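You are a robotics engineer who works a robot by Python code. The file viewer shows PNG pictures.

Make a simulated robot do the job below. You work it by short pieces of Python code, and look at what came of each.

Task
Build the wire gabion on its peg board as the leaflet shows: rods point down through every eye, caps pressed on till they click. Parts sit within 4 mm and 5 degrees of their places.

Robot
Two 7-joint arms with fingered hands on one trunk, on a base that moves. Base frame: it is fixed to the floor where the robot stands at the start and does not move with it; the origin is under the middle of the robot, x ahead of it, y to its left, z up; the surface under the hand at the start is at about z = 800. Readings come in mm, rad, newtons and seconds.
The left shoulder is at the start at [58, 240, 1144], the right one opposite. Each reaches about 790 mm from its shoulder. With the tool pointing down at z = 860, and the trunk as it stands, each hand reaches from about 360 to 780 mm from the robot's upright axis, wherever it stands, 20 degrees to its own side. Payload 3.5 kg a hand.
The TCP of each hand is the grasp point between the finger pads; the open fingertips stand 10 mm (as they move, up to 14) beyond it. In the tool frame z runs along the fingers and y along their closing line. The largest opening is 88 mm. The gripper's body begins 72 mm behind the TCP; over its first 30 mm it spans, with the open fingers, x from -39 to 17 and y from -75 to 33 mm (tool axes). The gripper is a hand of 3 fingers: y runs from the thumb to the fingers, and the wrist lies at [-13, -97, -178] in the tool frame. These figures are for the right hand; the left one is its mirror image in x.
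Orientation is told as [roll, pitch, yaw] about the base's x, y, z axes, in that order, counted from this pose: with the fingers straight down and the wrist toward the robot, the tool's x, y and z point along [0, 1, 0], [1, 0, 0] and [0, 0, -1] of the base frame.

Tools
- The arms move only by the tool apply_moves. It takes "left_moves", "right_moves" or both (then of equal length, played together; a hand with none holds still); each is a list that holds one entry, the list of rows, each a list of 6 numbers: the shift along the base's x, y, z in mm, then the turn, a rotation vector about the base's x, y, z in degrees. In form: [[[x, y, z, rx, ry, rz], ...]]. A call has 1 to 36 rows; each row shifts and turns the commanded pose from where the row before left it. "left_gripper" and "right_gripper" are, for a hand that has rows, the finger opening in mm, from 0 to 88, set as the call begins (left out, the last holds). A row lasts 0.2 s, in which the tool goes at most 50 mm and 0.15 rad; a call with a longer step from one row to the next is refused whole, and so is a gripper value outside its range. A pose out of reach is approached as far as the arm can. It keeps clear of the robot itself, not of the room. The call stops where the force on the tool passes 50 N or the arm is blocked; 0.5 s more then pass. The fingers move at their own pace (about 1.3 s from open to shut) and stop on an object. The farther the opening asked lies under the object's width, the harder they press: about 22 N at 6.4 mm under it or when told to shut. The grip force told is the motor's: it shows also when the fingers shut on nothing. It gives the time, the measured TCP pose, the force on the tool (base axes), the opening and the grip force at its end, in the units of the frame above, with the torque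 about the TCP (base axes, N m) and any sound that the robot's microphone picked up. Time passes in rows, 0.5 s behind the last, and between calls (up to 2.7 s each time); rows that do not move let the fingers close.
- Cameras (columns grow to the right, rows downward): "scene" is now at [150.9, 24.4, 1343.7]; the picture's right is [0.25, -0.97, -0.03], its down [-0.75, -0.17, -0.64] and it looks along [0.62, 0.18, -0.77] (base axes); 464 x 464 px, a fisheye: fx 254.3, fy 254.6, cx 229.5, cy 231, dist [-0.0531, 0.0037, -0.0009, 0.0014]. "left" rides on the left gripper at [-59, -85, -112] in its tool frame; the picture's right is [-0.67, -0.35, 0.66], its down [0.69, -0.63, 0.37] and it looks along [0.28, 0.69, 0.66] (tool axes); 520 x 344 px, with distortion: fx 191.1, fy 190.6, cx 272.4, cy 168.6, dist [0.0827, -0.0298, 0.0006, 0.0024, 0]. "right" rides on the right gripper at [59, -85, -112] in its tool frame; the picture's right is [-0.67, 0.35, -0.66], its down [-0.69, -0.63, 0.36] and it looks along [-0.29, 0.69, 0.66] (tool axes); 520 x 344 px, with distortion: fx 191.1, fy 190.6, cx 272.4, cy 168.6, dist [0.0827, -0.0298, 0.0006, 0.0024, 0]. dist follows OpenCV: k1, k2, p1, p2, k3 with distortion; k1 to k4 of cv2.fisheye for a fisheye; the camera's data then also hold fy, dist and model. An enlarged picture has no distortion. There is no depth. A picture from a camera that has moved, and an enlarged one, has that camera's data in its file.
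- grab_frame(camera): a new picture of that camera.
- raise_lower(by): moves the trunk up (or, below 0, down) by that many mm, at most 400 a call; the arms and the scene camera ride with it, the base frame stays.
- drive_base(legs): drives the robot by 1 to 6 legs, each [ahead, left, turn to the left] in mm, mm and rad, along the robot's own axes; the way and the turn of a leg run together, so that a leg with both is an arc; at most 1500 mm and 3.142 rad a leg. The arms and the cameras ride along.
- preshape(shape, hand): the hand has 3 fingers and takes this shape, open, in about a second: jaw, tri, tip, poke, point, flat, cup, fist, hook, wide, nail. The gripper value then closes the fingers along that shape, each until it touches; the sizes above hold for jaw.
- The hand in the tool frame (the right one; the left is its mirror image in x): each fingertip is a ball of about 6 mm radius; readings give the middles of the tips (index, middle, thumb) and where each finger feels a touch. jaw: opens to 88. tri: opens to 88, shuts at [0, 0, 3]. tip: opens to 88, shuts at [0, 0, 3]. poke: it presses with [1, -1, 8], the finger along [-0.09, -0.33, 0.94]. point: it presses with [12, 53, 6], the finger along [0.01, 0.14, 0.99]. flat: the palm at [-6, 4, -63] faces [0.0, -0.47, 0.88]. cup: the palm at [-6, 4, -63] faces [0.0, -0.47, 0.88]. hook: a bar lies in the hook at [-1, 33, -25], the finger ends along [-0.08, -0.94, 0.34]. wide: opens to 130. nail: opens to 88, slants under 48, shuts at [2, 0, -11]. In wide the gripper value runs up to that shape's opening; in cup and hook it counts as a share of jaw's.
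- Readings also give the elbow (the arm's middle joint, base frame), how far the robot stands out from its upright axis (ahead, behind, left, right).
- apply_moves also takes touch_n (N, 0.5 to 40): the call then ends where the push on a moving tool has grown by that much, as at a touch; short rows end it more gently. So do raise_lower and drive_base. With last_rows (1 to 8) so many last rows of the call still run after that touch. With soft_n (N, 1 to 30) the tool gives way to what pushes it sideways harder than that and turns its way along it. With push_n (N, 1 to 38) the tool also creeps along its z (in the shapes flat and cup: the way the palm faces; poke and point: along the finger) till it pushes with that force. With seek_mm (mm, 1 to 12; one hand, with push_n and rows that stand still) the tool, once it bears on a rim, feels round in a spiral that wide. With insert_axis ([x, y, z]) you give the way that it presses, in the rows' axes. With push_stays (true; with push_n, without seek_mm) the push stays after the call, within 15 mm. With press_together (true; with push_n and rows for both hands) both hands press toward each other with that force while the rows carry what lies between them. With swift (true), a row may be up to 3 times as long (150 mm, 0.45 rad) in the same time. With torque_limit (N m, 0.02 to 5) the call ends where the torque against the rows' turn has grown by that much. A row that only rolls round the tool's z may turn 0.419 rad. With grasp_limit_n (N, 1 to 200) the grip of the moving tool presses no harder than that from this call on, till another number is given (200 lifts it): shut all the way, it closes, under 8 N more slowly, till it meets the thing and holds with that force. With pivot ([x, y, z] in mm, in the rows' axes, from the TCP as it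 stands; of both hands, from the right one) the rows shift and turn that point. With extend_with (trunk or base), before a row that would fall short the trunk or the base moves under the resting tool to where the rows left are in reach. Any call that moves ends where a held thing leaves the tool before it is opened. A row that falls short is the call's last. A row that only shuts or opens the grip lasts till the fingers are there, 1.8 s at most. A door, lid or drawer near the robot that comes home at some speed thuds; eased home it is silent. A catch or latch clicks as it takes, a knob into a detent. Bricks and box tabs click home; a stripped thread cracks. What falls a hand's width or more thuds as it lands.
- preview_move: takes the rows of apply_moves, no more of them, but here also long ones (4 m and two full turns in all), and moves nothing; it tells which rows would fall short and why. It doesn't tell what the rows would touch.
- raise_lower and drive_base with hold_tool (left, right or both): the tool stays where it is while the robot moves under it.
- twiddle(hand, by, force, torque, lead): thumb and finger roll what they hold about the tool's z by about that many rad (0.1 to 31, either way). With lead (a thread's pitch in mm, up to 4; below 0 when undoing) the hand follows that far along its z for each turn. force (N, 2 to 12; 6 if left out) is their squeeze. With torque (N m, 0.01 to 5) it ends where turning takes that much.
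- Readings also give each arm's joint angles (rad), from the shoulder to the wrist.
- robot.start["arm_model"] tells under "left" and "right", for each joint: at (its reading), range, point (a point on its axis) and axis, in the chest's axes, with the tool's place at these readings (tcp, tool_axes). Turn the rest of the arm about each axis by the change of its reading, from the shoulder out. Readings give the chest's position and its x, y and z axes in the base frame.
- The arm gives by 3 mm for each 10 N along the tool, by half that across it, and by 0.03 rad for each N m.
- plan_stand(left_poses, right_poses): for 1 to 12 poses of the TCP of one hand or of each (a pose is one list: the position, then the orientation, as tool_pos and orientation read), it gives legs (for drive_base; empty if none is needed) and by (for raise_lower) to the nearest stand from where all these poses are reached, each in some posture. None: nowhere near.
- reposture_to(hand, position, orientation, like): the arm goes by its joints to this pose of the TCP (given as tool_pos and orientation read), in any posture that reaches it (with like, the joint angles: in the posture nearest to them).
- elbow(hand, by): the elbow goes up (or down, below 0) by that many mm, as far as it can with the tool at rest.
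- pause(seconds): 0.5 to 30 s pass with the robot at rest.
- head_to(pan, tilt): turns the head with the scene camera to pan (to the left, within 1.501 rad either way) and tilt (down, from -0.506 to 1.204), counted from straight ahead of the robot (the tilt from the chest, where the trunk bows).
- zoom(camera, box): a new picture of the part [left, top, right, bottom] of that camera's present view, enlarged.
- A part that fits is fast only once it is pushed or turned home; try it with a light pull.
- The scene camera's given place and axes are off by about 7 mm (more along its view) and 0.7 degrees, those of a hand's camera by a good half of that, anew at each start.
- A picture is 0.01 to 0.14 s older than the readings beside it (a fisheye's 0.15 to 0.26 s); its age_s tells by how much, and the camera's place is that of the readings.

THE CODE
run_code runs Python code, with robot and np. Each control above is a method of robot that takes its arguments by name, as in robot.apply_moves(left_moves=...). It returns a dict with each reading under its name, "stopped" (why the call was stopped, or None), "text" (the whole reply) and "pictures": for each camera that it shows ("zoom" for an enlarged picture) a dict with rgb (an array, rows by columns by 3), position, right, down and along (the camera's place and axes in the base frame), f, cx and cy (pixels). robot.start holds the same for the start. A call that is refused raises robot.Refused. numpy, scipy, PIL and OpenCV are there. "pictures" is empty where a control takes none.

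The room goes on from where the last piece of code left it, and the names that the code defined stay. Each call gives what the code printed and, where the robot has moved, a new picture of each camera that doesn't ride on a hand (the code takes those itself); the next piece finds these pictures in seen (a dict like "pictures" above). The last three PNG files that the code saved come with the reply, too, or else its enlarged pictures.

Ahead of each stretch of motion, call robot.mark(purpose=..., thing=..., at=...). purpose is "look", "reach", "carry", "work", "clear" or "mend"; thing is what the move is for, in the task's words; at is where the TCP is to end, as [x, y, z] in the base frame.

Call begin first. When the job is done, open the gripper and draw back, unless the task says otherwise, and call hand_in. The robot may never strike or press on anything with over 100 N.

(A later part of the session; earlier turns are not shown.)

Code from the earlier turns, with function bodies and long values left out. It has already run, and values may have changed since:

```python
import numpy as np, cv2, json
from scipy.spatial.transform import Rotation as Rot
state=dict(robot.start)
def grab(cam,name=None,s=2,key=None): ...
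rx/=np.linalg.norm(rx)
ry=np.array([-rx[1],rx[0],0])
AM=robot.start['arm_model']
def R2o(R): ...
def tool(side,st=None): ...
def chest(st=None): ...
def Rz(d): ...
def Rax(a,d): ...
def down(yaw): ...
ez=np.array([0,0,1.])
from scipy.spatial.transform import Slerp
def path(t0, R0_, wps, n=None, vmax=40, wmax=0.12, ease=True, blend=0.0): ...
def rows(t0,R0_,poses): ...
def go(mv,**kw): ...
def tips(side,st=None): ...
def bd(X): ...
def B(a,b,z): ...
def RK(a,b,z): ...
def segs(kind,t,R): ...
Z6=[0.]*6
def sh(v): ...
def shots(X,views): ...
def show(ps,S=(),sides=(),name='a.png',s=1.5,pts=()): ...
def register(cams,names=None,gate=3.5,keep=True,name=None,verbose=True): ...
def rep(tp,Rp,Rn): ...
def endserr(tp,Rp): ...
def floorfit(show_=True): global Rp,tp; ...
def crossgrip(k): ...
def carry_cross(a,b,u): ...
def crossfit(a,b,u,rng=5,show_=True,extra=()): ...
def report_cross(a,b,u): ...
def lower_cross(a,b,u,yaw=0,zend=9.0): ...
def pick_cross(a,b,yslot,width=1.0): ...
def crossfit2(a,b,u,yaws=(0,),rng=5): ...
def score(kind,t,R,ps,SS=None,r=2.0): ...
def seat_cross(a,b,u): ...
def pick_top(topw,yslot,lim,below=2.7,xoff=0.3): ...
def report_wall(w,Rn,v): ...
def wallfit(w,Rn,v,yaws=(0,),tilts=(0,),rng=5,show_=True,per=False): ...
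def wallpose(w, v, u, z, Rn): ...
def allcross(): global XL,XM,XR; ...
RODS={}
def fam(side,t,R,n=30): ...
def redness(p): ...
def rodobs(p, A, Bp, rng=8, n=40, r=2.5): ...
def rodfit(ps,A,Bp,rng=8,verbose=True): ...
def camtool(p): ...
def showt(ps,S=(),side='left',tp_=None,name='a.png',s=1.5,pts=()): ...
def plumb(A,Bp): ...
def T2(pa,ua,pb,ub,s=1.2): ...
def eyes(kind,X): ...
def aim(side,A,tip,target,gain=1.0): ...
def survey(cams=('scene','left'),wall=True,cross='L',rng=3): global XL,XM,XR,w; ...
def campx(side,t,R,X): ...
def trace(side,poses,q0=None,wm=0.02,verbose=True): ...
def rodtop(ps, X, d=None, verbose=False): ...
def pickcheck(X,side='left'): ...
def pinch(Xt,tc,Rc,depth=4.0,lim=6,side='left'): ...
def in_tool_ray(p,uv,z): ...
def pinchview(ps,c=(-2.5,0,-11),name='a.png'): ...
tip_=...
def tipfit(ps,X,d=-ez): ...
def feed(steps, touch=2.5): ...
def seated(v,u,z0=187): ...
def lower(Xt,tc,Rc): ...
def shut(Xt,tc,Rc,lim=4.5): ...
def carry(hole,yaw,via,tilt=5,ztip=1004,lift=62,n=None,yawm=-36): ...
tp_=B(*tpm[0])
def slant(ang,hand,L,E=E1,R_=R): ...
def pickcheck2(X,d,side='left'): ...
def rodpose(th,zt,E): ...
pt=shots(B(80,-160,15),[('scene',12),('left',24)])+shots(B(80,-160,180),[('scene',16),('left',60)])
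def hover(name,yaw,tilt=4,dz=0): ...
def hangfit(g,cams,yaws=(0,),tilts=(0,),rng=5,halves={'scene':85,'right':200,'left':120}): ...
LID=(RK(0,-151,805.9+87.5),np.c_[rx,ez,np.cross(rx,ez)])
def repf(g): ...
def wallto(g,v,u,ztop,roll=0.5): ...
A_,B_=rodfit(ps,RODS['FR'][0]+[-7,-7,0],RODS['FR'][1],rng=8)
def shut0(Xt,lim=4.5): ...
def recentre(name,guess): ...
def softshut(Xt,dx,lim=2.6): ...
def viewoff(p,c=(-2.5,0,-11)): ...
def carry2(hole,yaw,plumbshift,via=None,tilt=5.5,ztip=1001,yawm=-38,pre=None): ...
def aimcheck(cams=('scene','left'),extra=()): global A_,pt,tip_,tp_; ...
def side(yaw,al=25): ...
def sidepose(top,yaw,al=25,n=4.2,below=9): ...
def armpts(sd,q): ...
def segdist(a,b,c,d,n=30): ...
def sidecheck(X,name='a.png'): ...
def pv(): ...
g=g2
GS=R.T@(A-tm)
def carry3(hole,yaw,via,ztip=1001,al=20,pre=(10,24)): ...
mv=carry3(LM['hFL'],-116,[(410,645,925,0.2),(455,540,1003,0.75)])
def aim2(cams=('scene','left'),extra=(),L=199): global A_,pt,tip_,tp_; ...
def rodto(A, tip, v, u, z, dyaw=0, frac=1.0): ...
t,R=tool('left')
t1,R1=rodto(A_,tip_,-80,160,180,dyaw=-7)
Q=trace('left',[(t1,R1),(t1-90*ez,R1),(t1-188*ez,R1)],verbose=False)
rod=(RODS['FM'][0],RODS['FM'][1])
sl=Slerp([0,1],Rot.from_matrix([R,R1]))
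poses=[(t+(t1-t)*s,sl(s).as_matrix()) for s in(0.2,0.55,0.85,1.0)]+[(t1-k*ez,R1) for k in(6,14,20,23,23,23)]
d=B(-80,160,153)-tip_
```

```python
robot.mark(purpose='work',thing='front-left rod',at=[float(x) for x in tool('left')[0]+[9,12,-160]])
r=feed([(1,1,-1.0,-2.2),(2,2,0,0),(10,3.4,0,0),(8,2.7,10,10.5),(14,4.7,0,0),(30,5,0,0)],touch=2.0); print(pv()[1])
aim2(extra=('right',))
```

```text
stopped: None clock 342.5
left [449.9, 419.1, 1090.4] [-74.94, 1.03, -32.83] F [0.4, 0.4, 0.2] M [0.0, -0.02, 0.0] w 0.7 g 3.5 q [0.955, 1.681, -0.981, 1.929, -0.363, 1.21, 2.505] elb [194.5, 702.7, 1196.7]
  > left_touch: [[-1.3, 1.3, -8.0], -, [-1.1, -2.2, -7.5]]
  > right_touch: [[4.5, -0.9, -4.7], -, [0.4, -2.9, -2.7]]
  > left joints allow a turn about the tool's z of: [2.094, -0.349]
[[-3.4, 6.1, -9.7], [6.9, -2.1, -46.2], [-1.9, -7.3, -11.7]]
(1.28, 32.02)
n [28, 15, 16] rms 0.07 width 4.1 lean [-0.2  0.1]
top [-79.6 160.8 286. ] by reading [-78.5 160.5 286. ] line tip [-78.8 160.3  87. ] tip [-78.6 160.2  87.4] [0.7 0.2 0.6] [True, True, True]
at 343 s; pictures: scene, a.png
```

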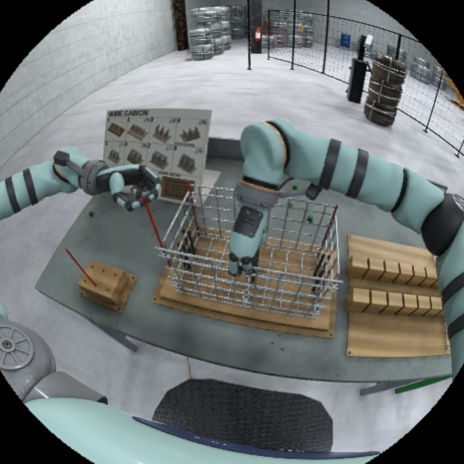

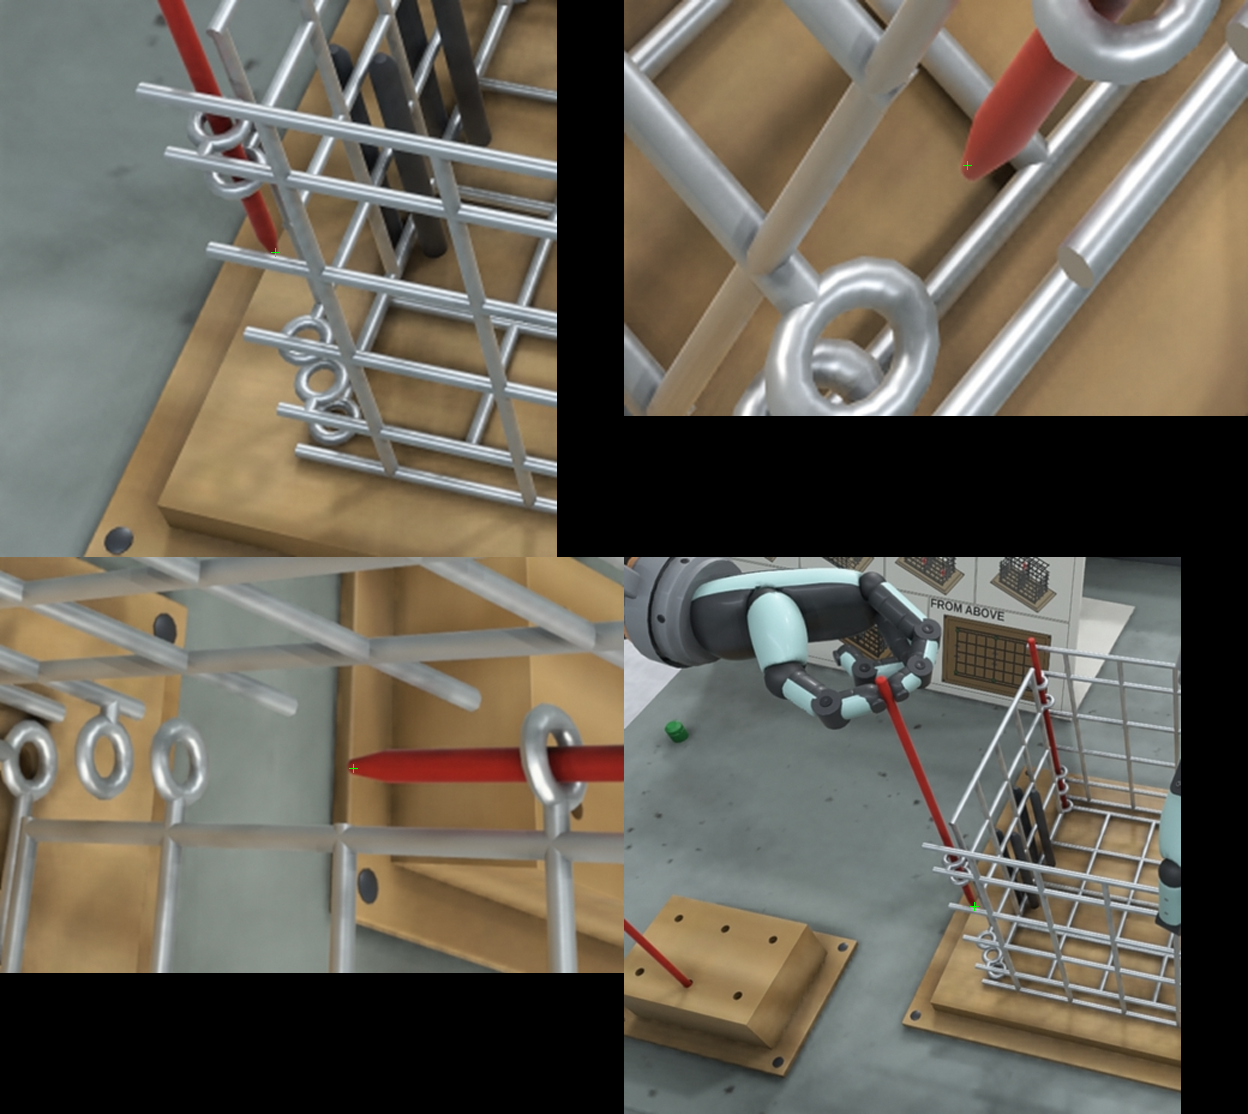

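```python
r=feed([(30,5,1.3,0.3),(35,5,0,0),(28,4,0,0)],touch=2.0); print(pv()[1])
register(['scene','left','right'],verbose=False)
t,R=tool('left'); A=t+R@GS; print(bd(A))
ps=shots(B(-80,160,15),[('scene',12),('left',26),('right',40)])+shots(A,[('scene',50)]); show(ps,[],s=1.2)
```

```text
stopped: None clock 347.0
left [450.5, 419.5, 997.3] [-74.77, 1.03, -32.77] F [-1.0, 0.2, 0.6] M [0.02, -0.03, 0.02] w 0.3 g 2.5 q [0.826, 1.536, -1.054, 1.843, -0.415, 1.173, 2.335] elb [211.6, 703.4, 1151.8]
  > left_touch: [[-1.6, 1.3, -7.6], [11.9, 24.0, -23.8], [-1.0, -2.2, -7.0]]
  > right_touch: [[4.9, 0.1, -4.0], -, [1.5, -2.8, -3.9]]
  > left joints allow a turn about the tool's z of: [1.745, -0.524]
[[-3.4, 6.1, -9.7], [6.9, -2.7, -45.6], [-2.4, -6.9, -10.5]]
(1.43, 32.09)
[-77.9 160.8 193. ]
at 347 s; pictures: scene, a.png
```

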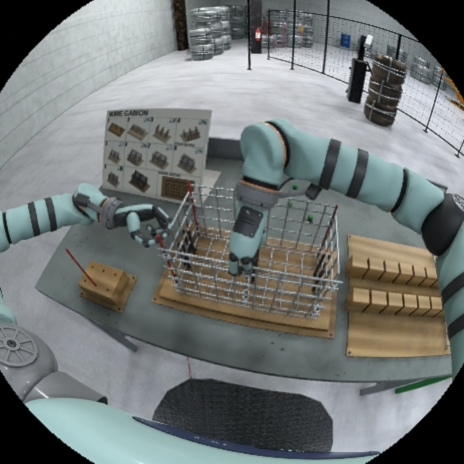

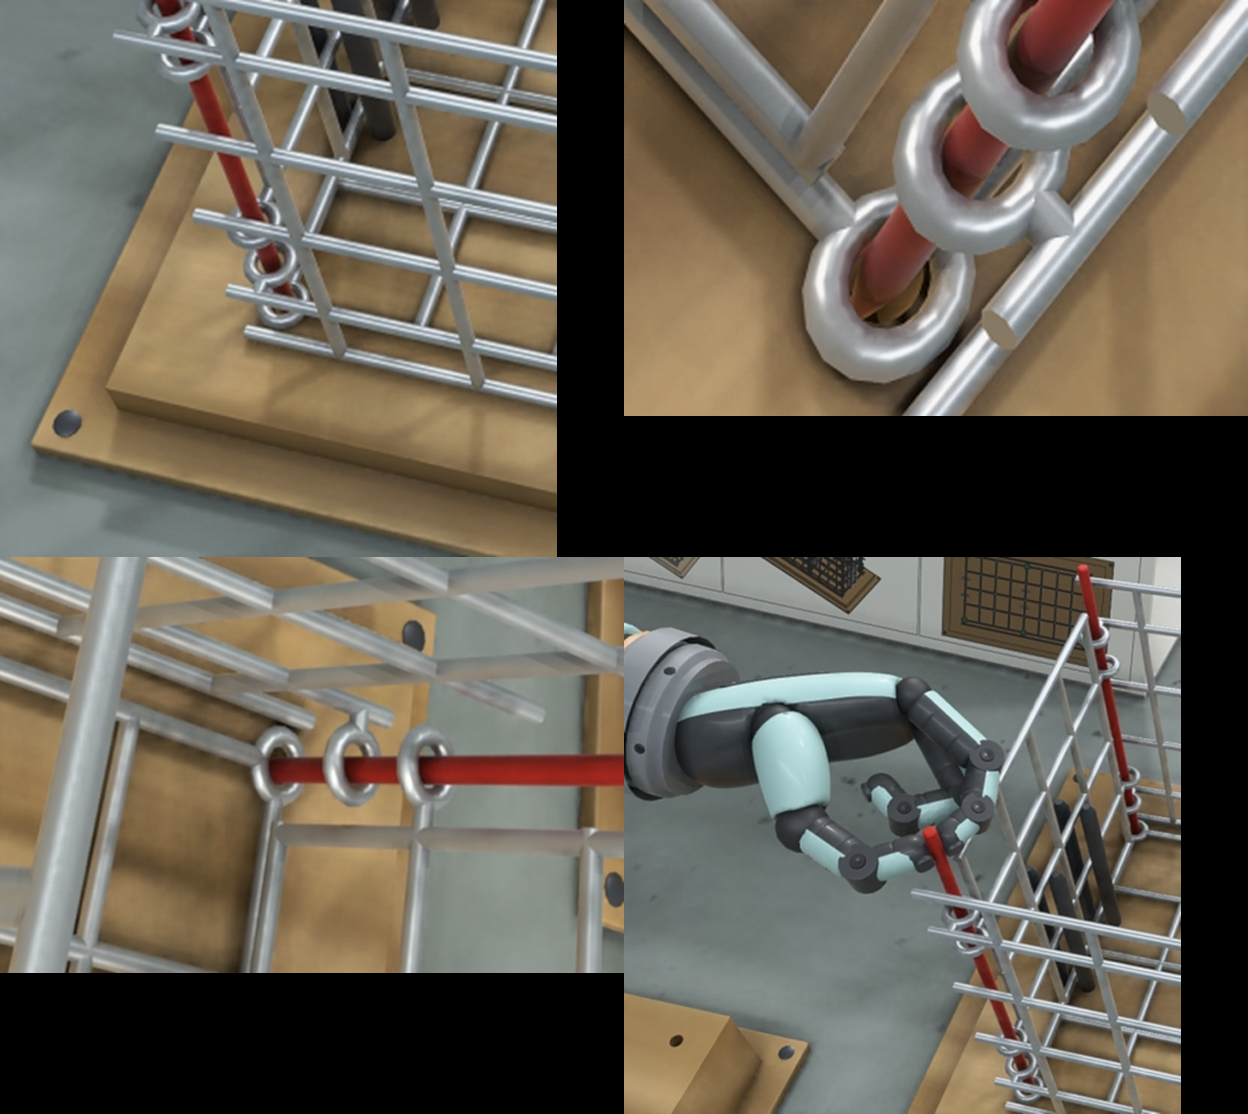

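```python
t,R=tool('left'); X=RODS['FM'][0]; tg,Rg=sidepose(X,-90,20,n=1.2,below=10)
robot.mark(purpose='clear',thing='front-left rod',at=[float(x) for x in t+[0,8,30]])
r=go({'left_moves':[[sh([0,0,1.5]),Z6]]},left_gripper=13,grasp_limit_n=200)
Xs=seated(-80,160)
```

```text
stopped: None clock 347.9
left [451.6, 420.4, 998.0] [-74.77, 1.03, -32.77] F [-0.4, 0.0, -0.3] M [-0.02, 0.0, -0.01] w 9.1 g 0.0 q [0.826, 1.539, -1.054, 1.847, -0.415, 1.173, 2.337] elb [210.3, 704.1, 1154.8]
  > right_touch: [[5.6, -0.2, -3.6], -, [2.6, -3.1, -4.3]]
  > left joints allow a turn about the tool's z of: [1.745, -0.524]
rod top [-80.1 159.2 186.1] [0.2 0.2]
at 348 s; pictures: scene, a.png
```

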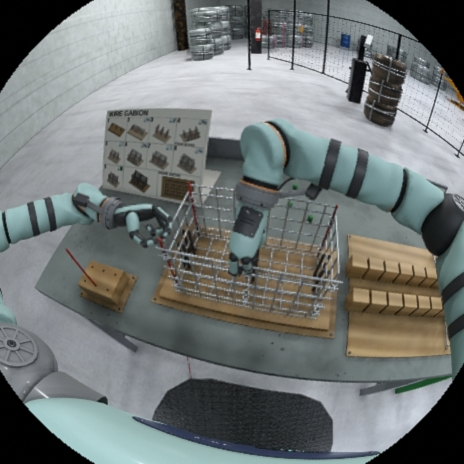

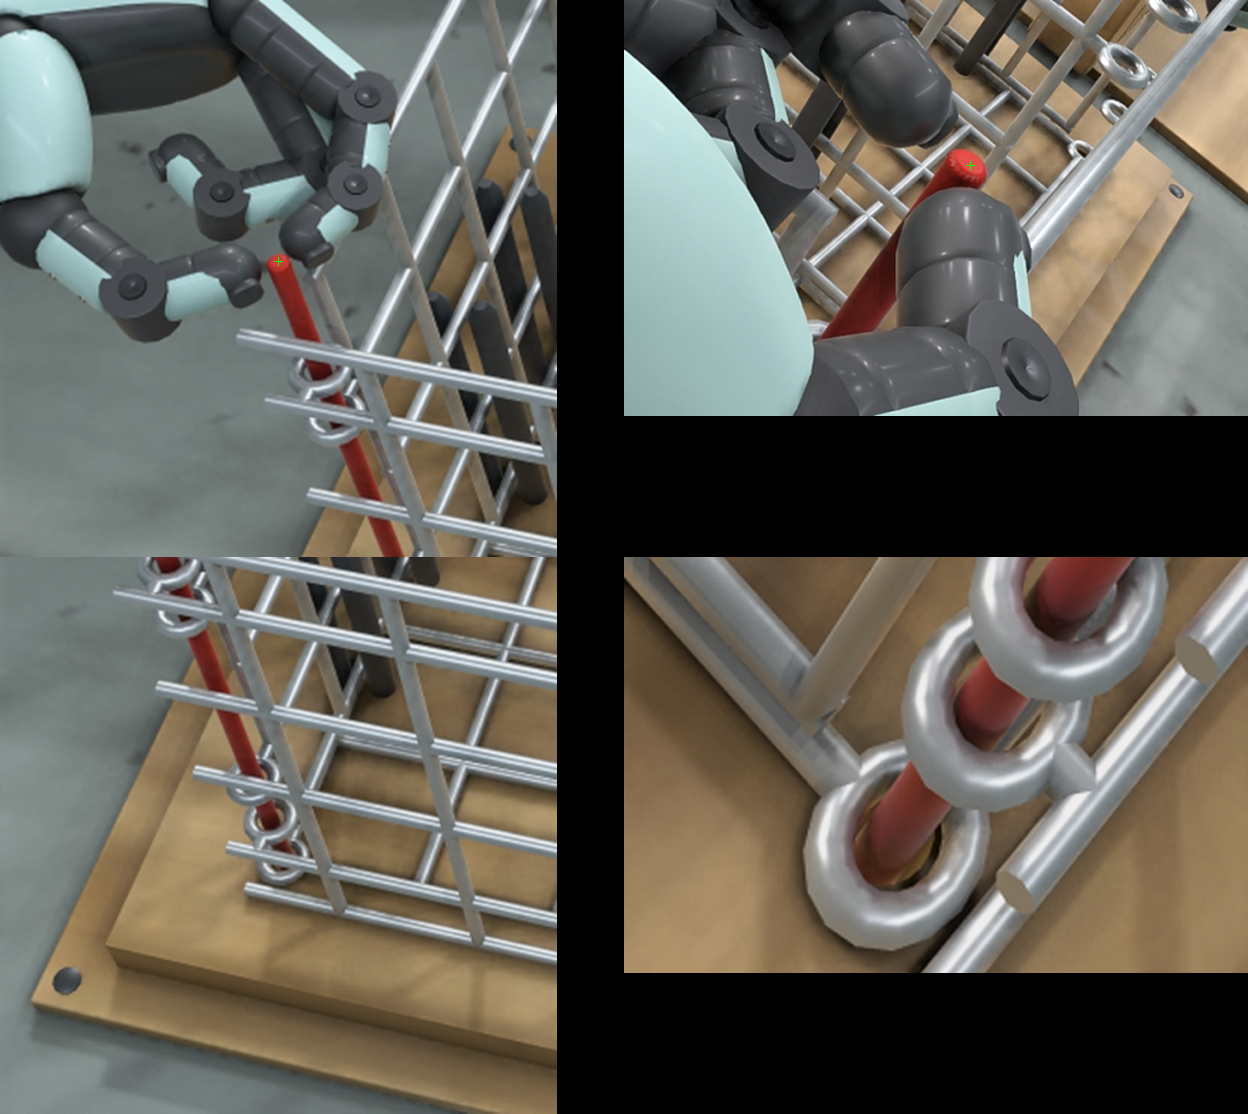

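```python
print([bd(x) for x in tips('right')],state['right_fingertips'])
register(['scene','left','right'],verbose=False)
X=B(-85,0,165); ps=shots(X,[('scene',16),('left',36),('right',60)]); show(ps,[],['right'],s=1.4)
g2,_=hangfit(g,['scene','left','right'],halves={'scene':95,'right':200,'left':130}); repf(g2)
survey(('scene','left','right'),wall=False,cross='MR')
```

```text
[array([-94. ,  -7.8, 159.4]), array([-89.9,   7.6, 161.7]), array([-88.3,  -3.3, 159.4])] [[6.5, 0.6, 3.7], [-9.4, 0.5, 1.4], [0.7, -3.7, 3.7]]
score 0.164
bottom [-1.3 -0.1  2.3] top [ -0.4  -0.4 170.3] rot [0.05, 0.32, -0.1]
   eyes [[-1.4, -0.2], [-0.8, -0.3], [-1.1, -0.2], [-0.5, -0.3], [-0.9, -0.2], [-0.2, -0.3]] [-160. -160.   -0.   -0.  160.  160.]
M eyes [[1.5, -1.1], [1.5, -7.4], [1.4, -2.8], [1.5, -9.2]] [ 43.  122.8  42.7 122.4]
R eyes [[-1.4, -1.5], [-1.4, -1.5], [-1.5, 1.8], [-1.5, 1.8]] [ 47.2 127.2  47.2 127.2]
at 348 s; pictures: a.png
```

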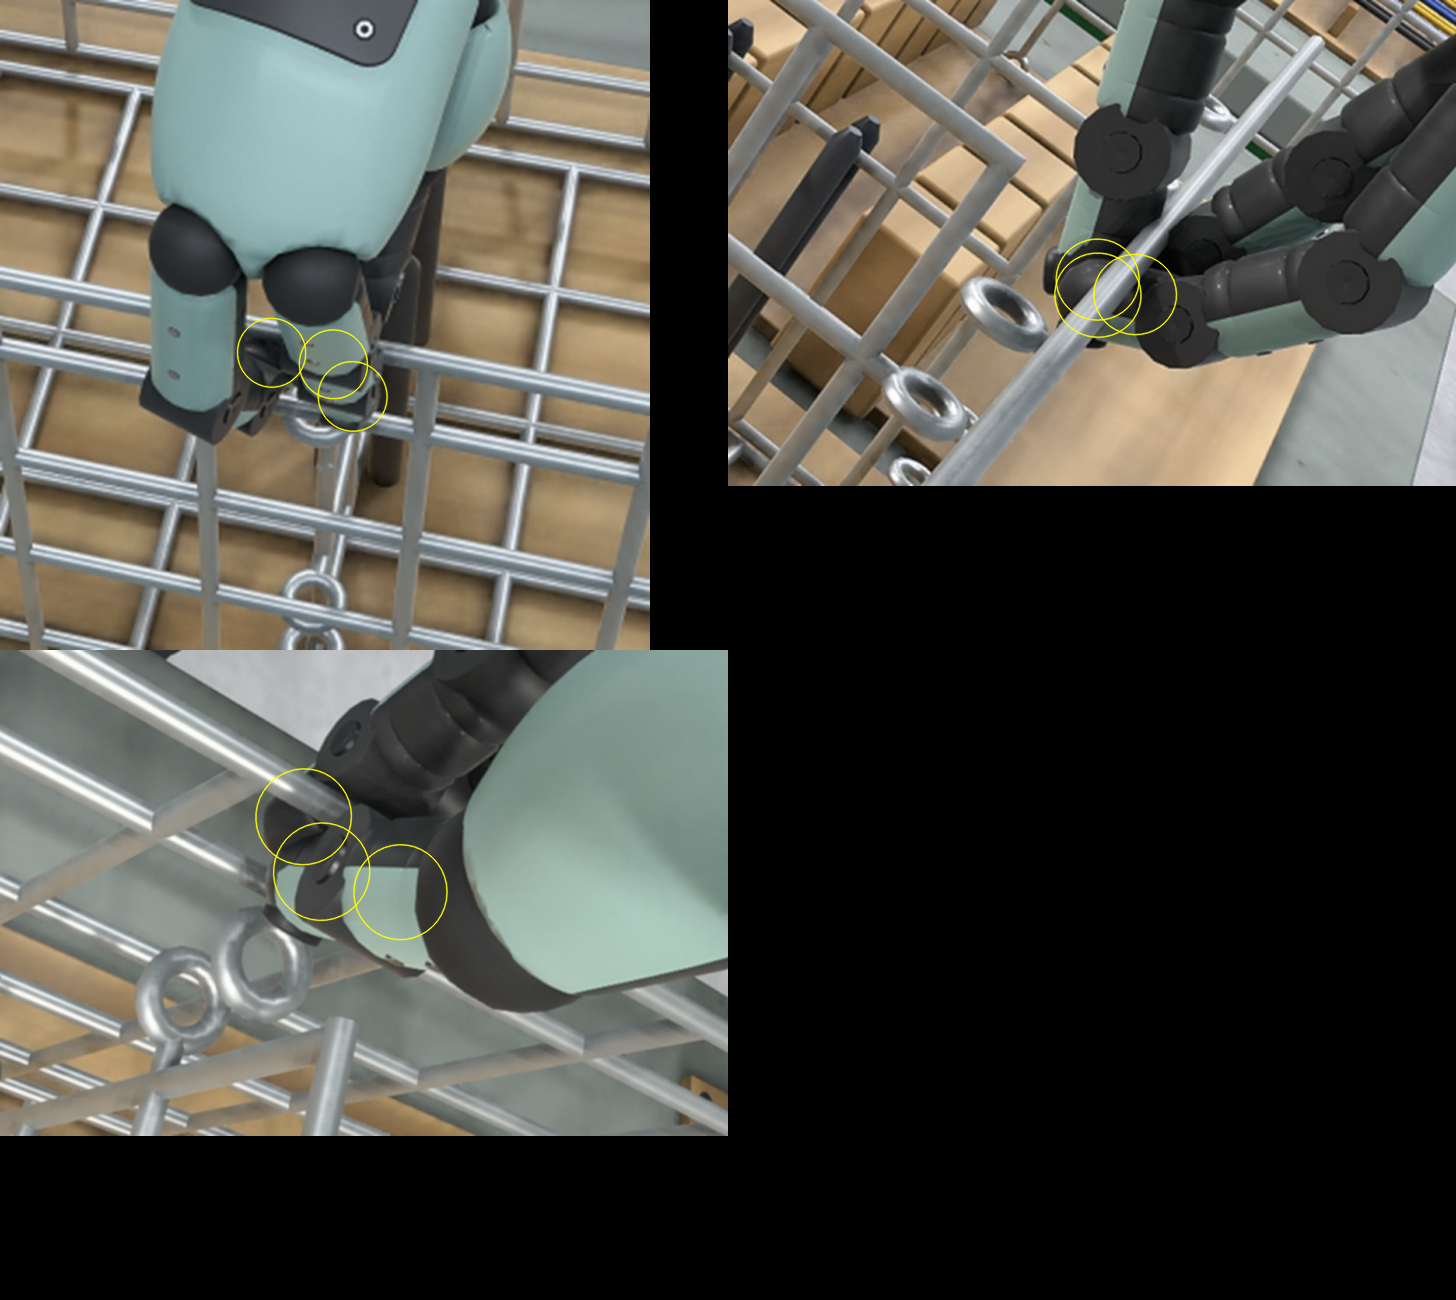

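```python
for z in(10,60,100,140,180,220,260,300):
    res=[]
    for yaw in(0,):
        for tl in(0,-25,25):
            Rr=down(yaw)@Rax([1,0,0],tl)
            o=robot.plan_stand(right_poses=[[-300,1200,z]+[float(x) for x in R2o(Rr)]]); res.append(o['text'][:110].replace('\n',' | '))
    print(z,res)
print([k for k in robot.start.keys()])
```

```text
10 ['legs: None | by: None', 'legs: None | by: None', 'legs: None | by: None']
60 ['legs: None | by: None', 'legs: None | by: None', 'legs: None | by: None']
100 ['legs: None | by: None', 'legs: None | by: None', 'legs: None | by: None']
140 ['legs: None | by: None', 'legs: None | by: None', 'legs: None | by: None']
180 ['legs: [[-675.0, 1200.0, 0.0], [0.0, 0.0, 0.262]] | by: -200.0', 'legs: None | by: None', 'legs: [[-600.0, 1200.0, 0.0], [0.0, 0.0, 0.262]] | by: -200.0']
220 ['legs: [[-675.0, 1200.0, 0.0], [0.0, 0.0, 0.262]] | by: -200.0', 'legs: None | by: None', 'legs: [[-600.0, 1200.0, 0.0], [0.0, 0.0, 0.262]] | by: -200.0']
260 ['legs: [[-675.0, 1200.0, 0.0], [0.0, 0.0, 0.262]] | by: -200.0', 'legs: [[-750.0, 1200.0, 0.0], [0.0, 0.0, 0.262]] | by: -200.0', 'legs: [[-600.0, 1200.0, 0.0]] | by: -200.0']
300 ['legs: [[-675.0, 1200.0, 0.0]] | by: -200.0', 'legs: [[-750.0, 1200.0, 0.0], [0.0, 0.0, 0.262]] | by: -200.0', 'legs: [[-600.0, 1125.0, 0.0]] | by: -200.0']
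['stopped', 'text', 'clock', 'left_tool_pos', 'left_orientation', 'left_ft_force', 'left_wrist_torque', 'left_grip_width', 'left_grasp_force', 'left_shape', 'left_fingertips', 'left_joint angles', 'left_elbow', 'right_tool_pos', 'right_orientation', 'right_ft_force', 'right_wrist_torque', 'right_grip_width', 'right_grasp_force', 'right_shape', 'right_fingertips', 'right_joint angles', 'right_elbow', 'trunk travel left (down, up)', 'robot x, y, heading', 'stands out', 'chest position', 'chest axes', 'head pan, tilt', 'pictures', 'arm_model']
at 348 s; pictures: scene
```

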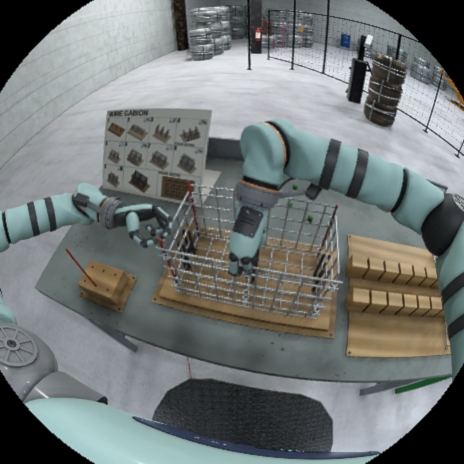

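```python
c_,C_=chest()
for yaw in(-70,-90,-110):
    P=[sidepose([363,614,1005],-90,20),sidepose([400,600,1100],-90,20),sidepose([460,500,1210],(yaw-90)/2,20),sidepose([480,300,1210],yaw,20),sidepose([482,107,1202],yaw,20),sidepose([482,107,1100],yaw,20),sidepose([482,107,1011],yaw,20)]
    Q=trace('left',P,verbose=False); print(yaw)
    for q in Q:
        J,t,R=armpts('left',q); print('   ',q.round(2).tolist(),'el',J[3].round(0),'wr',J[5].round(0))
print(np.array(AM['right']['range']).tolist())
print(LID,rx,ry,RK)
Rl=np.c_[ez,rx,ry]
for dy in(0,-60):
  for z in(913,1050):
    print(dy,z,fam('right',LID[0]*[1,1,0]-140*rx+dy*ry+z*ez,Rl,n=20))
```

```text
-70
    [0.66, 2.06, -1.49, 1.81, 0.13, 1.38, 1.62] el [ 111.  691. 1262.] wr [ 268.  780. 1039.]
    [0.71, 2.21, -1.27, 1.88, 0.12, 1.32, 1.94] el [  91.  670. 1300.] wr [ 304.  766. 1134.]
    [0.74, 2.39, -0.84, 2.18, 0.48, 0.77, 2.4] el [  69.  633. 1345.] wr [ 337.  647. 1244.]
    [0.95, 1.28, -0.23, 2.51, 1.47, -1.21, 2.49] el [ 273.  682. 1130.] wr [ 352.  436. 1256.]
    [1.27, 0.27, -0.67, 2.38, 1.07, -2.18, 3.0] el [ 425.  429. 1047.] wr [ 336.  231. 1235.]
    [0.96, 0.3, -0.88, 2.4, 0.61, -1.87, 2.8] el [371. 458. 963.] wr [ 335.  230. 1134.]
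    [0.74, 0.37, -1.04, 2.32, 0.24, -1.52, 2.69] el [316. 488. 919.] wr [ 335.  231. 1045.]
-90
    [0.66, 2.06, -1.49, 1.81, 0.13, 1.38, 1.62] el [ 111.  691. 1262.] wr [ 268.  780. 1039.]
    [0.71, 2.21, -1.27, 1.88, 0.12, 1.32, 1.94] el [  91.  670. 1300.] wr [ 304.  766. 1134.]
    [0.67, 2.29, -0.75, 2.05, 0.26, 0.96, 2.44] el [  91.  651. 1329.] wr [ 364.  666. 1244.]
    [1.33, 1.68, -0.87, 2.43, 1.56, -0.35, 1.9] el [ 210.  695. 1233.] wr [ 383.  466. 1242.]
    [1.51, 0.79, -0.91, 2.33, 1.03, -1.18, 2.75] el [ 413.  550. 1162.] wr [ 387.  274. 1236.]
    [1.17, 0.69, -0.98, 2.35, 0.7, -1.15, 2.63] el [ 391.  549. 1053.] wr [ 387.  273. 1134.]
    [0.91, 0.63, -1.05, 2.26, 0.42, -0.96, 2.47] el [346. 551. 981.] wr [ 387.  273. 1045.]
-110
    [0.66, 2.06, -1.49, 1.81, 0.13, 1.38, 1.62] el [ 111.  691. 1262.] wr [ 268.  780. 1039.]
    [0.71, 2.21, -1.27, 1.88, 0.12, 1.32, 1.94] el [  91.  670. 1300.] wr [ 304.  766. 1134.]
    [0.76, 2.11, -0.74, 1.92, -0.05, 1.12, 2.55] el [ 111.  678. 1291.] wr [ 395.  680. 1243.]
    [1.97, 1.62, -1.69, 2.19, -0.11, 0.52, 3.0] el [ 232.  676. 1277.] wr [ 448.  490. 1242.]
    [2.06, 1.03, -1.61, 2.15, 0.45, -0.14, 2.95] el [ 368.  563. 1303.] wr [ 449.  296. 1236.]
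    [1.63, 0.93, -1.46, 2.17, 0.38, -0.29, 2.74] el [ 398.  572. 1193.] wr [ 449.  296. 1134.]
    [1.33, 0.83, -1.41, 2.09, 0.26, -0.28, 2.56] el [ 393.  572. 1101.] wr [ 449.  296. 1045.]
[[-1.15192, 2.96706], [-0.40143, 2.56563], [-2.56563, 2.56563], [0.03491, 2.51327], [-2.86234, 2.86234], [-2.86234, 2.86234], [-3.00197, 3.00197]]
(array([ 610.3, -314.3,  893.4]), array([[ 1. ,  0. ,  0.1],
       [ 0.1,  0. , -1. ],
       [ 0. ,  1. ,  0. ]])) [1.  0.1 0. ] [-0.1  1.   0. ] <function RK at 0x7f43b24d4b80>
0 913 ['A m0.85 q[0.12, 1.4, -0.76, 0.88, -0.31, 2.01, 1.77] el[226.0, -355.0, 1076.0]', 'B m0.79 q[0.27, 1.46, -1.09, 0.89, -1.9, -2.07, -0.09] el[243.0, -355.0, 1090.0]']
0 1050 ['A m0.74 q[-0.41, 1.79, -0.31, 1.22, -0.02, 1.94, 1.86] el[205.0, -363.0, 1198.0]', 'B m0.71 q[-0.13, 1.85, -0.69, 1.24, -1.78, -2.0, -0.05] el[219.0, -359.0, 1209.0]']
-60 913 []
-60 1050 ['A m0.67 q[-0.03, 1.49, -0.19, 0.77, -0.62, 2.19, 2.07] el[214.0, -364.0, 1115.0]', 'B m0.63 q[0.06, 1.59, -0.53, 0.78, -1.96, -2.24, 0.39] el[225.0, -364.0, 1136.0]']
at 348 s; pictures: none, as the robot has not moved
```

```python
rFL=(B(-80,160,186),B(-80,160,0))
for al in(20,):
 for yaw in(-120,-135,-150):
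    P=[sidepose([363,614,1005],-90,al),sidepose([400,600,1100],-95,al),sidepose([470,500,1215],-110,al),sidepose([500,400,1215],(yaw*0.4-110*0.6),al),sidepose([500,300,1215],(yaw*0.7-110*0.3),al),sidepose([490,200,1210],yaw,al),sidepose([482,107,1202],yaw,al),sidepose([482,107,1100],yaw,al),sidepose([482,107,1011],yaw,al)]
    Q=trace('left',P,verbose=False); print(al,yaw)
    for q,(tt,Rr) in zip(Q,P):
        J,t,R=armpts('left',q); print('   ',q.round(2).tolist(),'el',J[3].round(0),'wr',J[5].round(0),'err',np.linalg.norm(t-tt).round(1),'FLrod',round(segdist(J[3],J[5],*rFL)))
```

```text
20 -120
    [0.66, 2.06, -1.49, 1.81, 0.13, 1.38, 1.62] el [ 111.  691. 1262.] wr [ 268.  780. 1039.] err 0.1 FLrod 402
    [0.73, 2.16, -1.25, 1.82, 0.01, 1.4, 1.95] el [  99.  677. 1290.] wr [ 319.  774. 1134.] err 0.1 FLrod 395
    [1.1, 1.9, -0.94, 1.77, -0.35, 1.33, 2.65] el [ 150.  697. 1250.] wr [ 437.  689. 1248.] err 0.1 FLrod 359
    [1.35, 1.68, -1.04, 1.89, -0.42, 1.04, 2.93] el [ 213.  695. 1230.] wr [ 480.  591. 1249.] err 0.1 FLrod 295
    [1.79, 1.51, -1.47, 2.01, -0.26, 0.73, 3.0] el [ 265.  669. 1260.] wr [ 491.  492. 1248.] err 0.1 FLrod 254
    [2.01, 1.27, -1.66, 2.06, 0.02, 0.45, 2.95] el [ 322.  619. 1292.] wr [ 491.  392. 1244.] err 0.1 FLrod 243
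    [2.07, 1.0, -1.66, 2.03, 0.34, 0.18, 2.84] el [ 372.  555. 1304.] wr [ 483.  299. 1236.] err 0.0 FLrod 255
    [1.73, 0.92, -1.57, 2.05, 0.34, 0.05, 2.61] el [ 401.  562. 1214.] wr [ 483.  299. 1134.] err 0.0 FLrod 160
    [1.46, 0.82, -1.53, 1.97, 0.28, 0.04, 2.42] el [ 405.  561. 1133.] wr [ 482.  299. 1045.] err 0.0 FLrod 78
20 -135
    [0.66, 2.06, -1.49, 1.81, 0.13, 1.38, 1.62] el [ 111.  691. 1262.] wr [ 268.  780. 1039.] err 0.1 FLrod 402
    [0.73, 2.16, -1.25, 1.82, 0.01, 1.4, 1.95] el [  99.  677. 1290.] wr [ 319.  774. 1134.] err 0.1 FLrod 395
    [1.1, 1.9, -0.94, 1.77, -0.35, 1.33, 2.65] el [ 150.  697. 1250.] wr [ 437.  689. 1248.] err 0.1 FLrod 359
    [1.37, 1.61, -1.04, 1.8, -0.48, 1.19, 2.86] el [ 232.  692. 1223.] wr [ 500.  592. 1249.] err 0.1 FLrod 298
    [1.61, 1.4, -1.24, 1.86, -0.43, 1.0, 2.95] el [ 296.  662. 1232.] wr [ 526.  490. 1249.] err 0.1 FLrod 259
    [1.81, 1.14, -1.43, 1.84, -0.29, 0.85, 2.93] el [ 357.  606. 1253.] wr [ 540.  385. 1244.] err 0.1 FLrod 244
    [1.97, 0.91, -1.57, 1.81, -0.04, 0.6, 2.88] el [ 394.  540. 1279.] wr [ 532.  292. 1236.] err 0.0 FLrod 251
    [1.77, 0.84, -1.62, 1.83, 0.01, 0.5, 2.65] el [ 413.  540. 1219.] wr [ 532.  292. 1134.] err 0.0 FLrod 169
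    [1.58, 0.75, -1.64, 1.75, 0.01, 0.49, 2.46] el [ 421.  533. 1156.] wr [ 532.  292. 1045.] err 0.0 FLrod 97
20 -150
    [0.66, 2.06, -1.49, 1.81, 0.13, 1.38, 1.62] el [ 111.  691. 1262.] wr [ 268.  780. 1039.] err 0.1 FLrod 402
    [0.73, 2.16, -1.25, 1.82, 0.01, 1.4, 1.95] el [  99.  677. 1290.] wr [ 319.  774. 1134.] err 0.1 FLrod 395
    [1.1, 1.9, -0.94, 1.77, -0.35, 1.33, 2.65] el [ 150.  697. 1250.] wr [ 437.  689. 1248.] err 0.1 FLrod 359
    [1.39, 1.54, -1.05, 1.72, -0.53, 1.34, 2.79] el [ 251.  686. 1217.] wr [ 520.  591. 1249.] err 0.1 FLrod 299
    [1.58, 1.28, -1.19, 1.71, -0.53, 1.27, 2.83] el [ 325.  645. 1219.] wr [ 560.  482. 1249.] err 0.1 FLrod 259
    [1.73, 0.98, -1.3, 1.61, -0.48, 1.25, 2.78] el [ 390.  575. 1228.] wr [ 586.  366. 1244.] err 0.1 FLrod 237
    [1.86, 0.77, -1.42, 1.57, -0.33, 1.02, 2.81] el [ 419.  512. 1245.] wr [ 578.  273. 1236.] err 0.0 FLrod 237
    [1.71, 0.71, -1.52, 1.58, -0.3, 0.94, 2.63] el [ 429.  511. 1195.] wr [ 578.  273. 1134.] err 0.0 FLrod 169
    [1.57, 0.63, -1.59, 1.51, -0.31, 0.92, 2.46] el [ 433.  501. 1142.] wr [ 578.  273. 1045.] err 0.0 FLrod 106
at 348 s; pictures: none, as the robot has not moved
```

```python
tr,Rr=tool('right'); q1=trace('right',[(tr+70*ez,Rr)],verbose=False)[-1]
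tp=LID[0]*[1,1,0]-150*rx+20*ry+1085*ez; Rl=np.c_[ez,rx,ry]
q2=trace('right',[(tp,Rl)],q0=[0.6,1.8,-1.2,1.3,-0.1,1.9,1.7],verbose=False)[-1]; print(q1.round(2),q2.round(2))
JP=[]
for s in np.linspace(0,1,9):
    J,tt,R_=armpts('right',q1+(q2-q1)*s); JP.append((tt,R_)); print(round(s,2),tt.round(0),np.degrees(R2o(R_)).round(0),'wr',J[5].round(0),'el',J[3].round(0),'cam',(tt+R_@[59,-85,-112]).round(0))
```

```text
[ 1.8  0.4 -1.2  1.4 -1.5  2.   1. ] [ 0.5  2.  -1.4  1.4  0.1  2.   1.7]
0.0 [ 456.  263. 1053.] [ -0.  -0. 171.] wr [ 554.  260. 1230.] el [ 487.  -18. 1200.] cam [ 531.  191. 1164.]
0.12 [ 480.  195. 1038.] [  8. -16. 153.] wr [ 622.  165. 1180.] el [ 490.  -90. 1168.] cam [ 562.  105. 1130.]
0.25 [ 494.  125. 1025.] [ 21. -28. 132.] wr [ 659.   57. 1122.] el [ 473. -161. 1141.] cam [ 573.   16. 1096.]
0.38 [ 501.   53. 1016.] [ 40. -35. 107.] wr [ 664.  -57. 1066.] el [ 439. -226. 1125.] cam [ 567.  -74. 1069.]
0.5 [ 502.  -21. 1012.] [ 60. -34.  80.] wr [ 638. -171. 1022.] el [ 392. -281. 1122.] cam [ 546. -161. 1053.]
0.62 [ 498.  -96. 1014.] [ 76. -28.  56.] wr [ 588. -277.  997.] el [ 340. -322. 1135.] cam [ 512. -243. 1050.]
0.75 [ 488. -171. 1025.] [ 85. -18.  37.] wr [ 522. -369.  997.] el [ 289. -347. 1164.] cam [ 471. -317. 1063.]
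0.88 [ 475. -243. 1048.] [90. -8. 20.] wr [ 448. -443. 1022.] el [ 245. -355. 1205.] cam [ 427. -380. 1095.]
1.0 [ 459. -308. 1085.] [90. -0.  5.] wr [ 379. -494. 1072.] el [ 214. -346. 1255.] cam [ 385. -427. 1144.]
at 348 s; pictures: none, as the robot has not moved
```

```python
tr,Rr=tool('right'); tl,Rl_=tool('left')
robot.mark(purpose='clear',thing='front wall and front-left rod',at=[float(x) for x in tr+30*ez])
r=go({'right_moves':[[Z6,Z6,sh(2*ez),sh(4*ez),sh(6*ez),sh(8*ez),sh(14*ez)]],
      'left_moves':[[sh(2*ez),sh(4*ez),sh([0,1,6]),sh([0,2,7]),sh([0,3,7]),sh([0,4,7]),sh([0,5,7])]]},right_gripper=6,grasp_limit_n=200)
register(['scene','left','right'],verbose=False)
g2,ps=hangfit(g,['scene','left','right'],halves={'scene':95,'right':200,'left':130}); repf(g2); show(ps,segs('wall',*g2),s=1.2)
```

```text
stopped: None clock 349.8
right [456.7, 265.1, 1015.8] [0.0, -0.06, 170.51] F [-0.1, 0.4, 0.1] M [-0.02, 0.02, 0.01] w 7.4 g 0.1 q [1.716, 0.41, -1.22, 1.419, -1.529, 1.936, 1.012] elb [488.9, -21.0, 1178.0]
left [450.4, 435.1, 1037.9] [-74.77, 1.03, -32.77] F [0.2, 0.0, -0.1] M [-0.04, 0.02, 0.01] w 13.0 g 0.1 q [0.866, 1.616, -1.019, 1.852, -0.403, 1.246, 2.374] elb [200.7, 710.7, 1172.4]
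  > left joints allow a turn about the tool's z of: [1.745, -0.524]
  > right joints allow a turn about the tool's z of: [1.745, -4.712]
score 0.146
bottom [-1.5 -0.1  3.5] top [  1.8  -0.1 171.5] rot [-0.1, 1.14, -0.15]
   eyes [[-1.5, -0.1], [0.9, -0.1], [-1.0, -0.1], [1.4, -0.1], [-0.6, -0.1], [1.8, -0.1]] [-160. -160.   -0.   -0.  160.  160.]
at 350 s; pictures: scene, a.png
```

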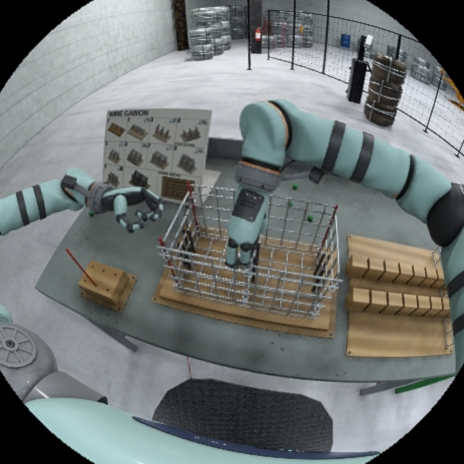

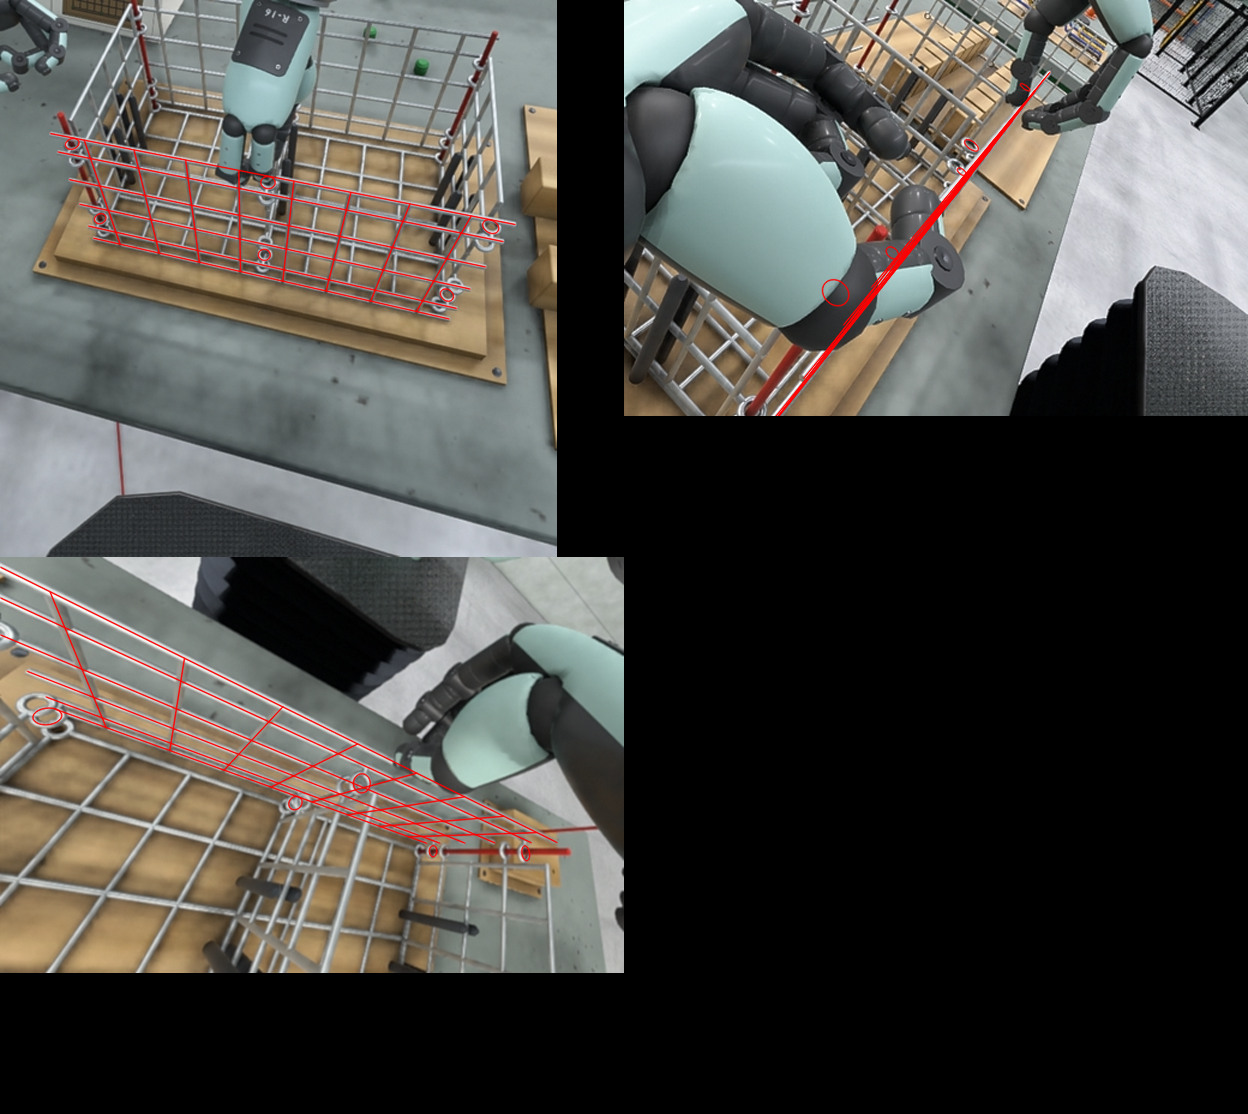

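```python
g=g2
ps=shots(RODS['FM'][1]+95*ez,[('scene',30),('right',30)]); A,Bq=rodfit(ps[:1],RODS['FM'][0],RODS['FM'][1],rng=6); print(A,Bq,RODS['FM'])
X=RODS['FM'][0]; tg,Rg=sidepose(X,-90,20,n=1.3,below=10)
tl,Rl_=tool('left')
wr=[(p+np.array([0,0,1060-p[2] if p[2]<1060 else 0]),R_) for p,R_ in JP[1:]]
wr=[(tool('right')[0]+[3,-8,30],tool('right')[1])]+wr
n=26
pr_=path(*tool('right'),wr,n=n,blend=0.8,wmax=0.14)
pl_=path(tl,Rl_,[(tl+[-10,30,18],Rl_),(tg+[4,0,62],Rg),(tg+[0,0,26],Rg)],n=14,blend=0.5)+[(tg+k*ez,Rg) for k in(17,9,4,1,0)]
pl_+= [pl_[-1]]*(n-len(pl_))
mv={'right_moves':[rows(*tool('right'),pr_)],'left_moves':[rows(tl,Rl_,pl_)]}
print(np.abs(np.array(mv['right_moves'][0])).max(0),max(np.linalg.norm(x[3:]) for x in mv['right_moves'][0])); print(robot.preview_move(**mv)['text'])
```

```text
n [40] rms 0.06 width 4.3 lean [-0.1 -1.5]
[ 363.1  614.  1004.8] [363.3 618.1 850. ] (array([ 363.1,  613.9, 1004.8]), array([363.3, 618.1, 850. ]))
[ 6.4 27.1 16.5  0.8  5.2  6.2] 7.096054349908002
every row is in reach
left fingertips at the last pose, as now bent (base frame): [[379.0, 615.0, 994.0], [363.0, 646.0, 996.0], [353.0, 616.0, 995.0]]
right fingertips at the last pose, as now bent (base frame): [[468.0, -305.0, 1090.0], [468.0, -305.0, 1075.0], [450.0, -308.0, 1085.0]]
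at 350 s; pictures: scene, 4385_zoom.png, 4387_zoom.png
```

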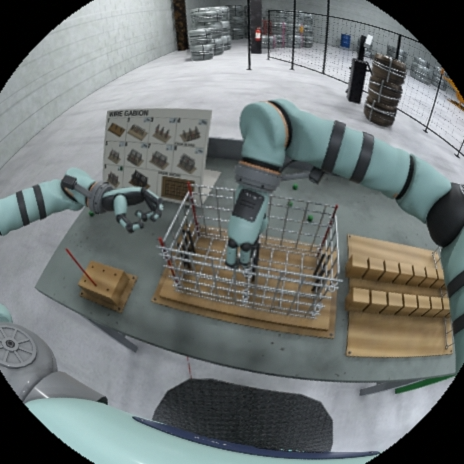

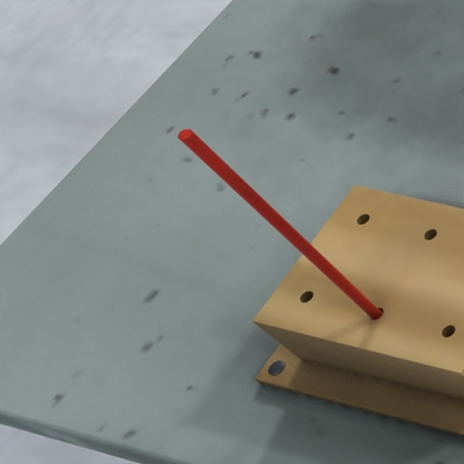

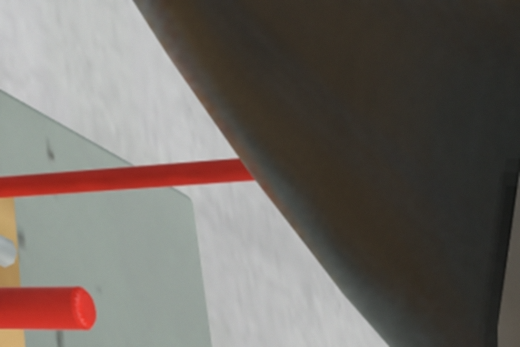

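```python
robot.mark(purpose='reach',thing='front-right rod',at=[float(x) for x in tg])
r=go(mv)
Xt,tc,Rc=sidecheck(X); pr=grab('right','r.png',2)
```

```text
stopped: None clock 356.1
right [458.7, -310.7, 1083.7] [89.61, 0.17, 5.21] F [-0.4, 0.5, 0.2] M [0.0, 0.0, 0.01] w 7.6 g 0.0 q [0.356, 2.033, -1.244, 1.433, 0.101, 2.016, 1.695] elb [213.8, -341.8, 1260.4]
left [363.8, 605.9, 989.4] [-69.67, -0.11, -0.17] F [-0.7, 0.0, -1.0] M [-0.02, 0.0, -0.02] w 13.1 g 0.1 q [0.538, 2.065, -1.379, 1.824, 0.155, 1.384, 1.6] elb [113.4, 688.6, 1264.4]
  > left joints allow a turn about the tool's z of: [1.745, -1.222]
  > right joints allow a turn about the tool's z of: [1.222, -1.396]
cam n 2.1 y -1.8 top above 10.2
read n 1.8 y -0.7 top above 10.2
top [ 363.1  613.1 1005.5] [0.5 0.5] [[-2.4, 12.9, -10.3], [6.8, -3.1, -40.2], [-2.4, -12.8, -10.7]]
at 356 s; pictures: scene, a.png, r.png
```

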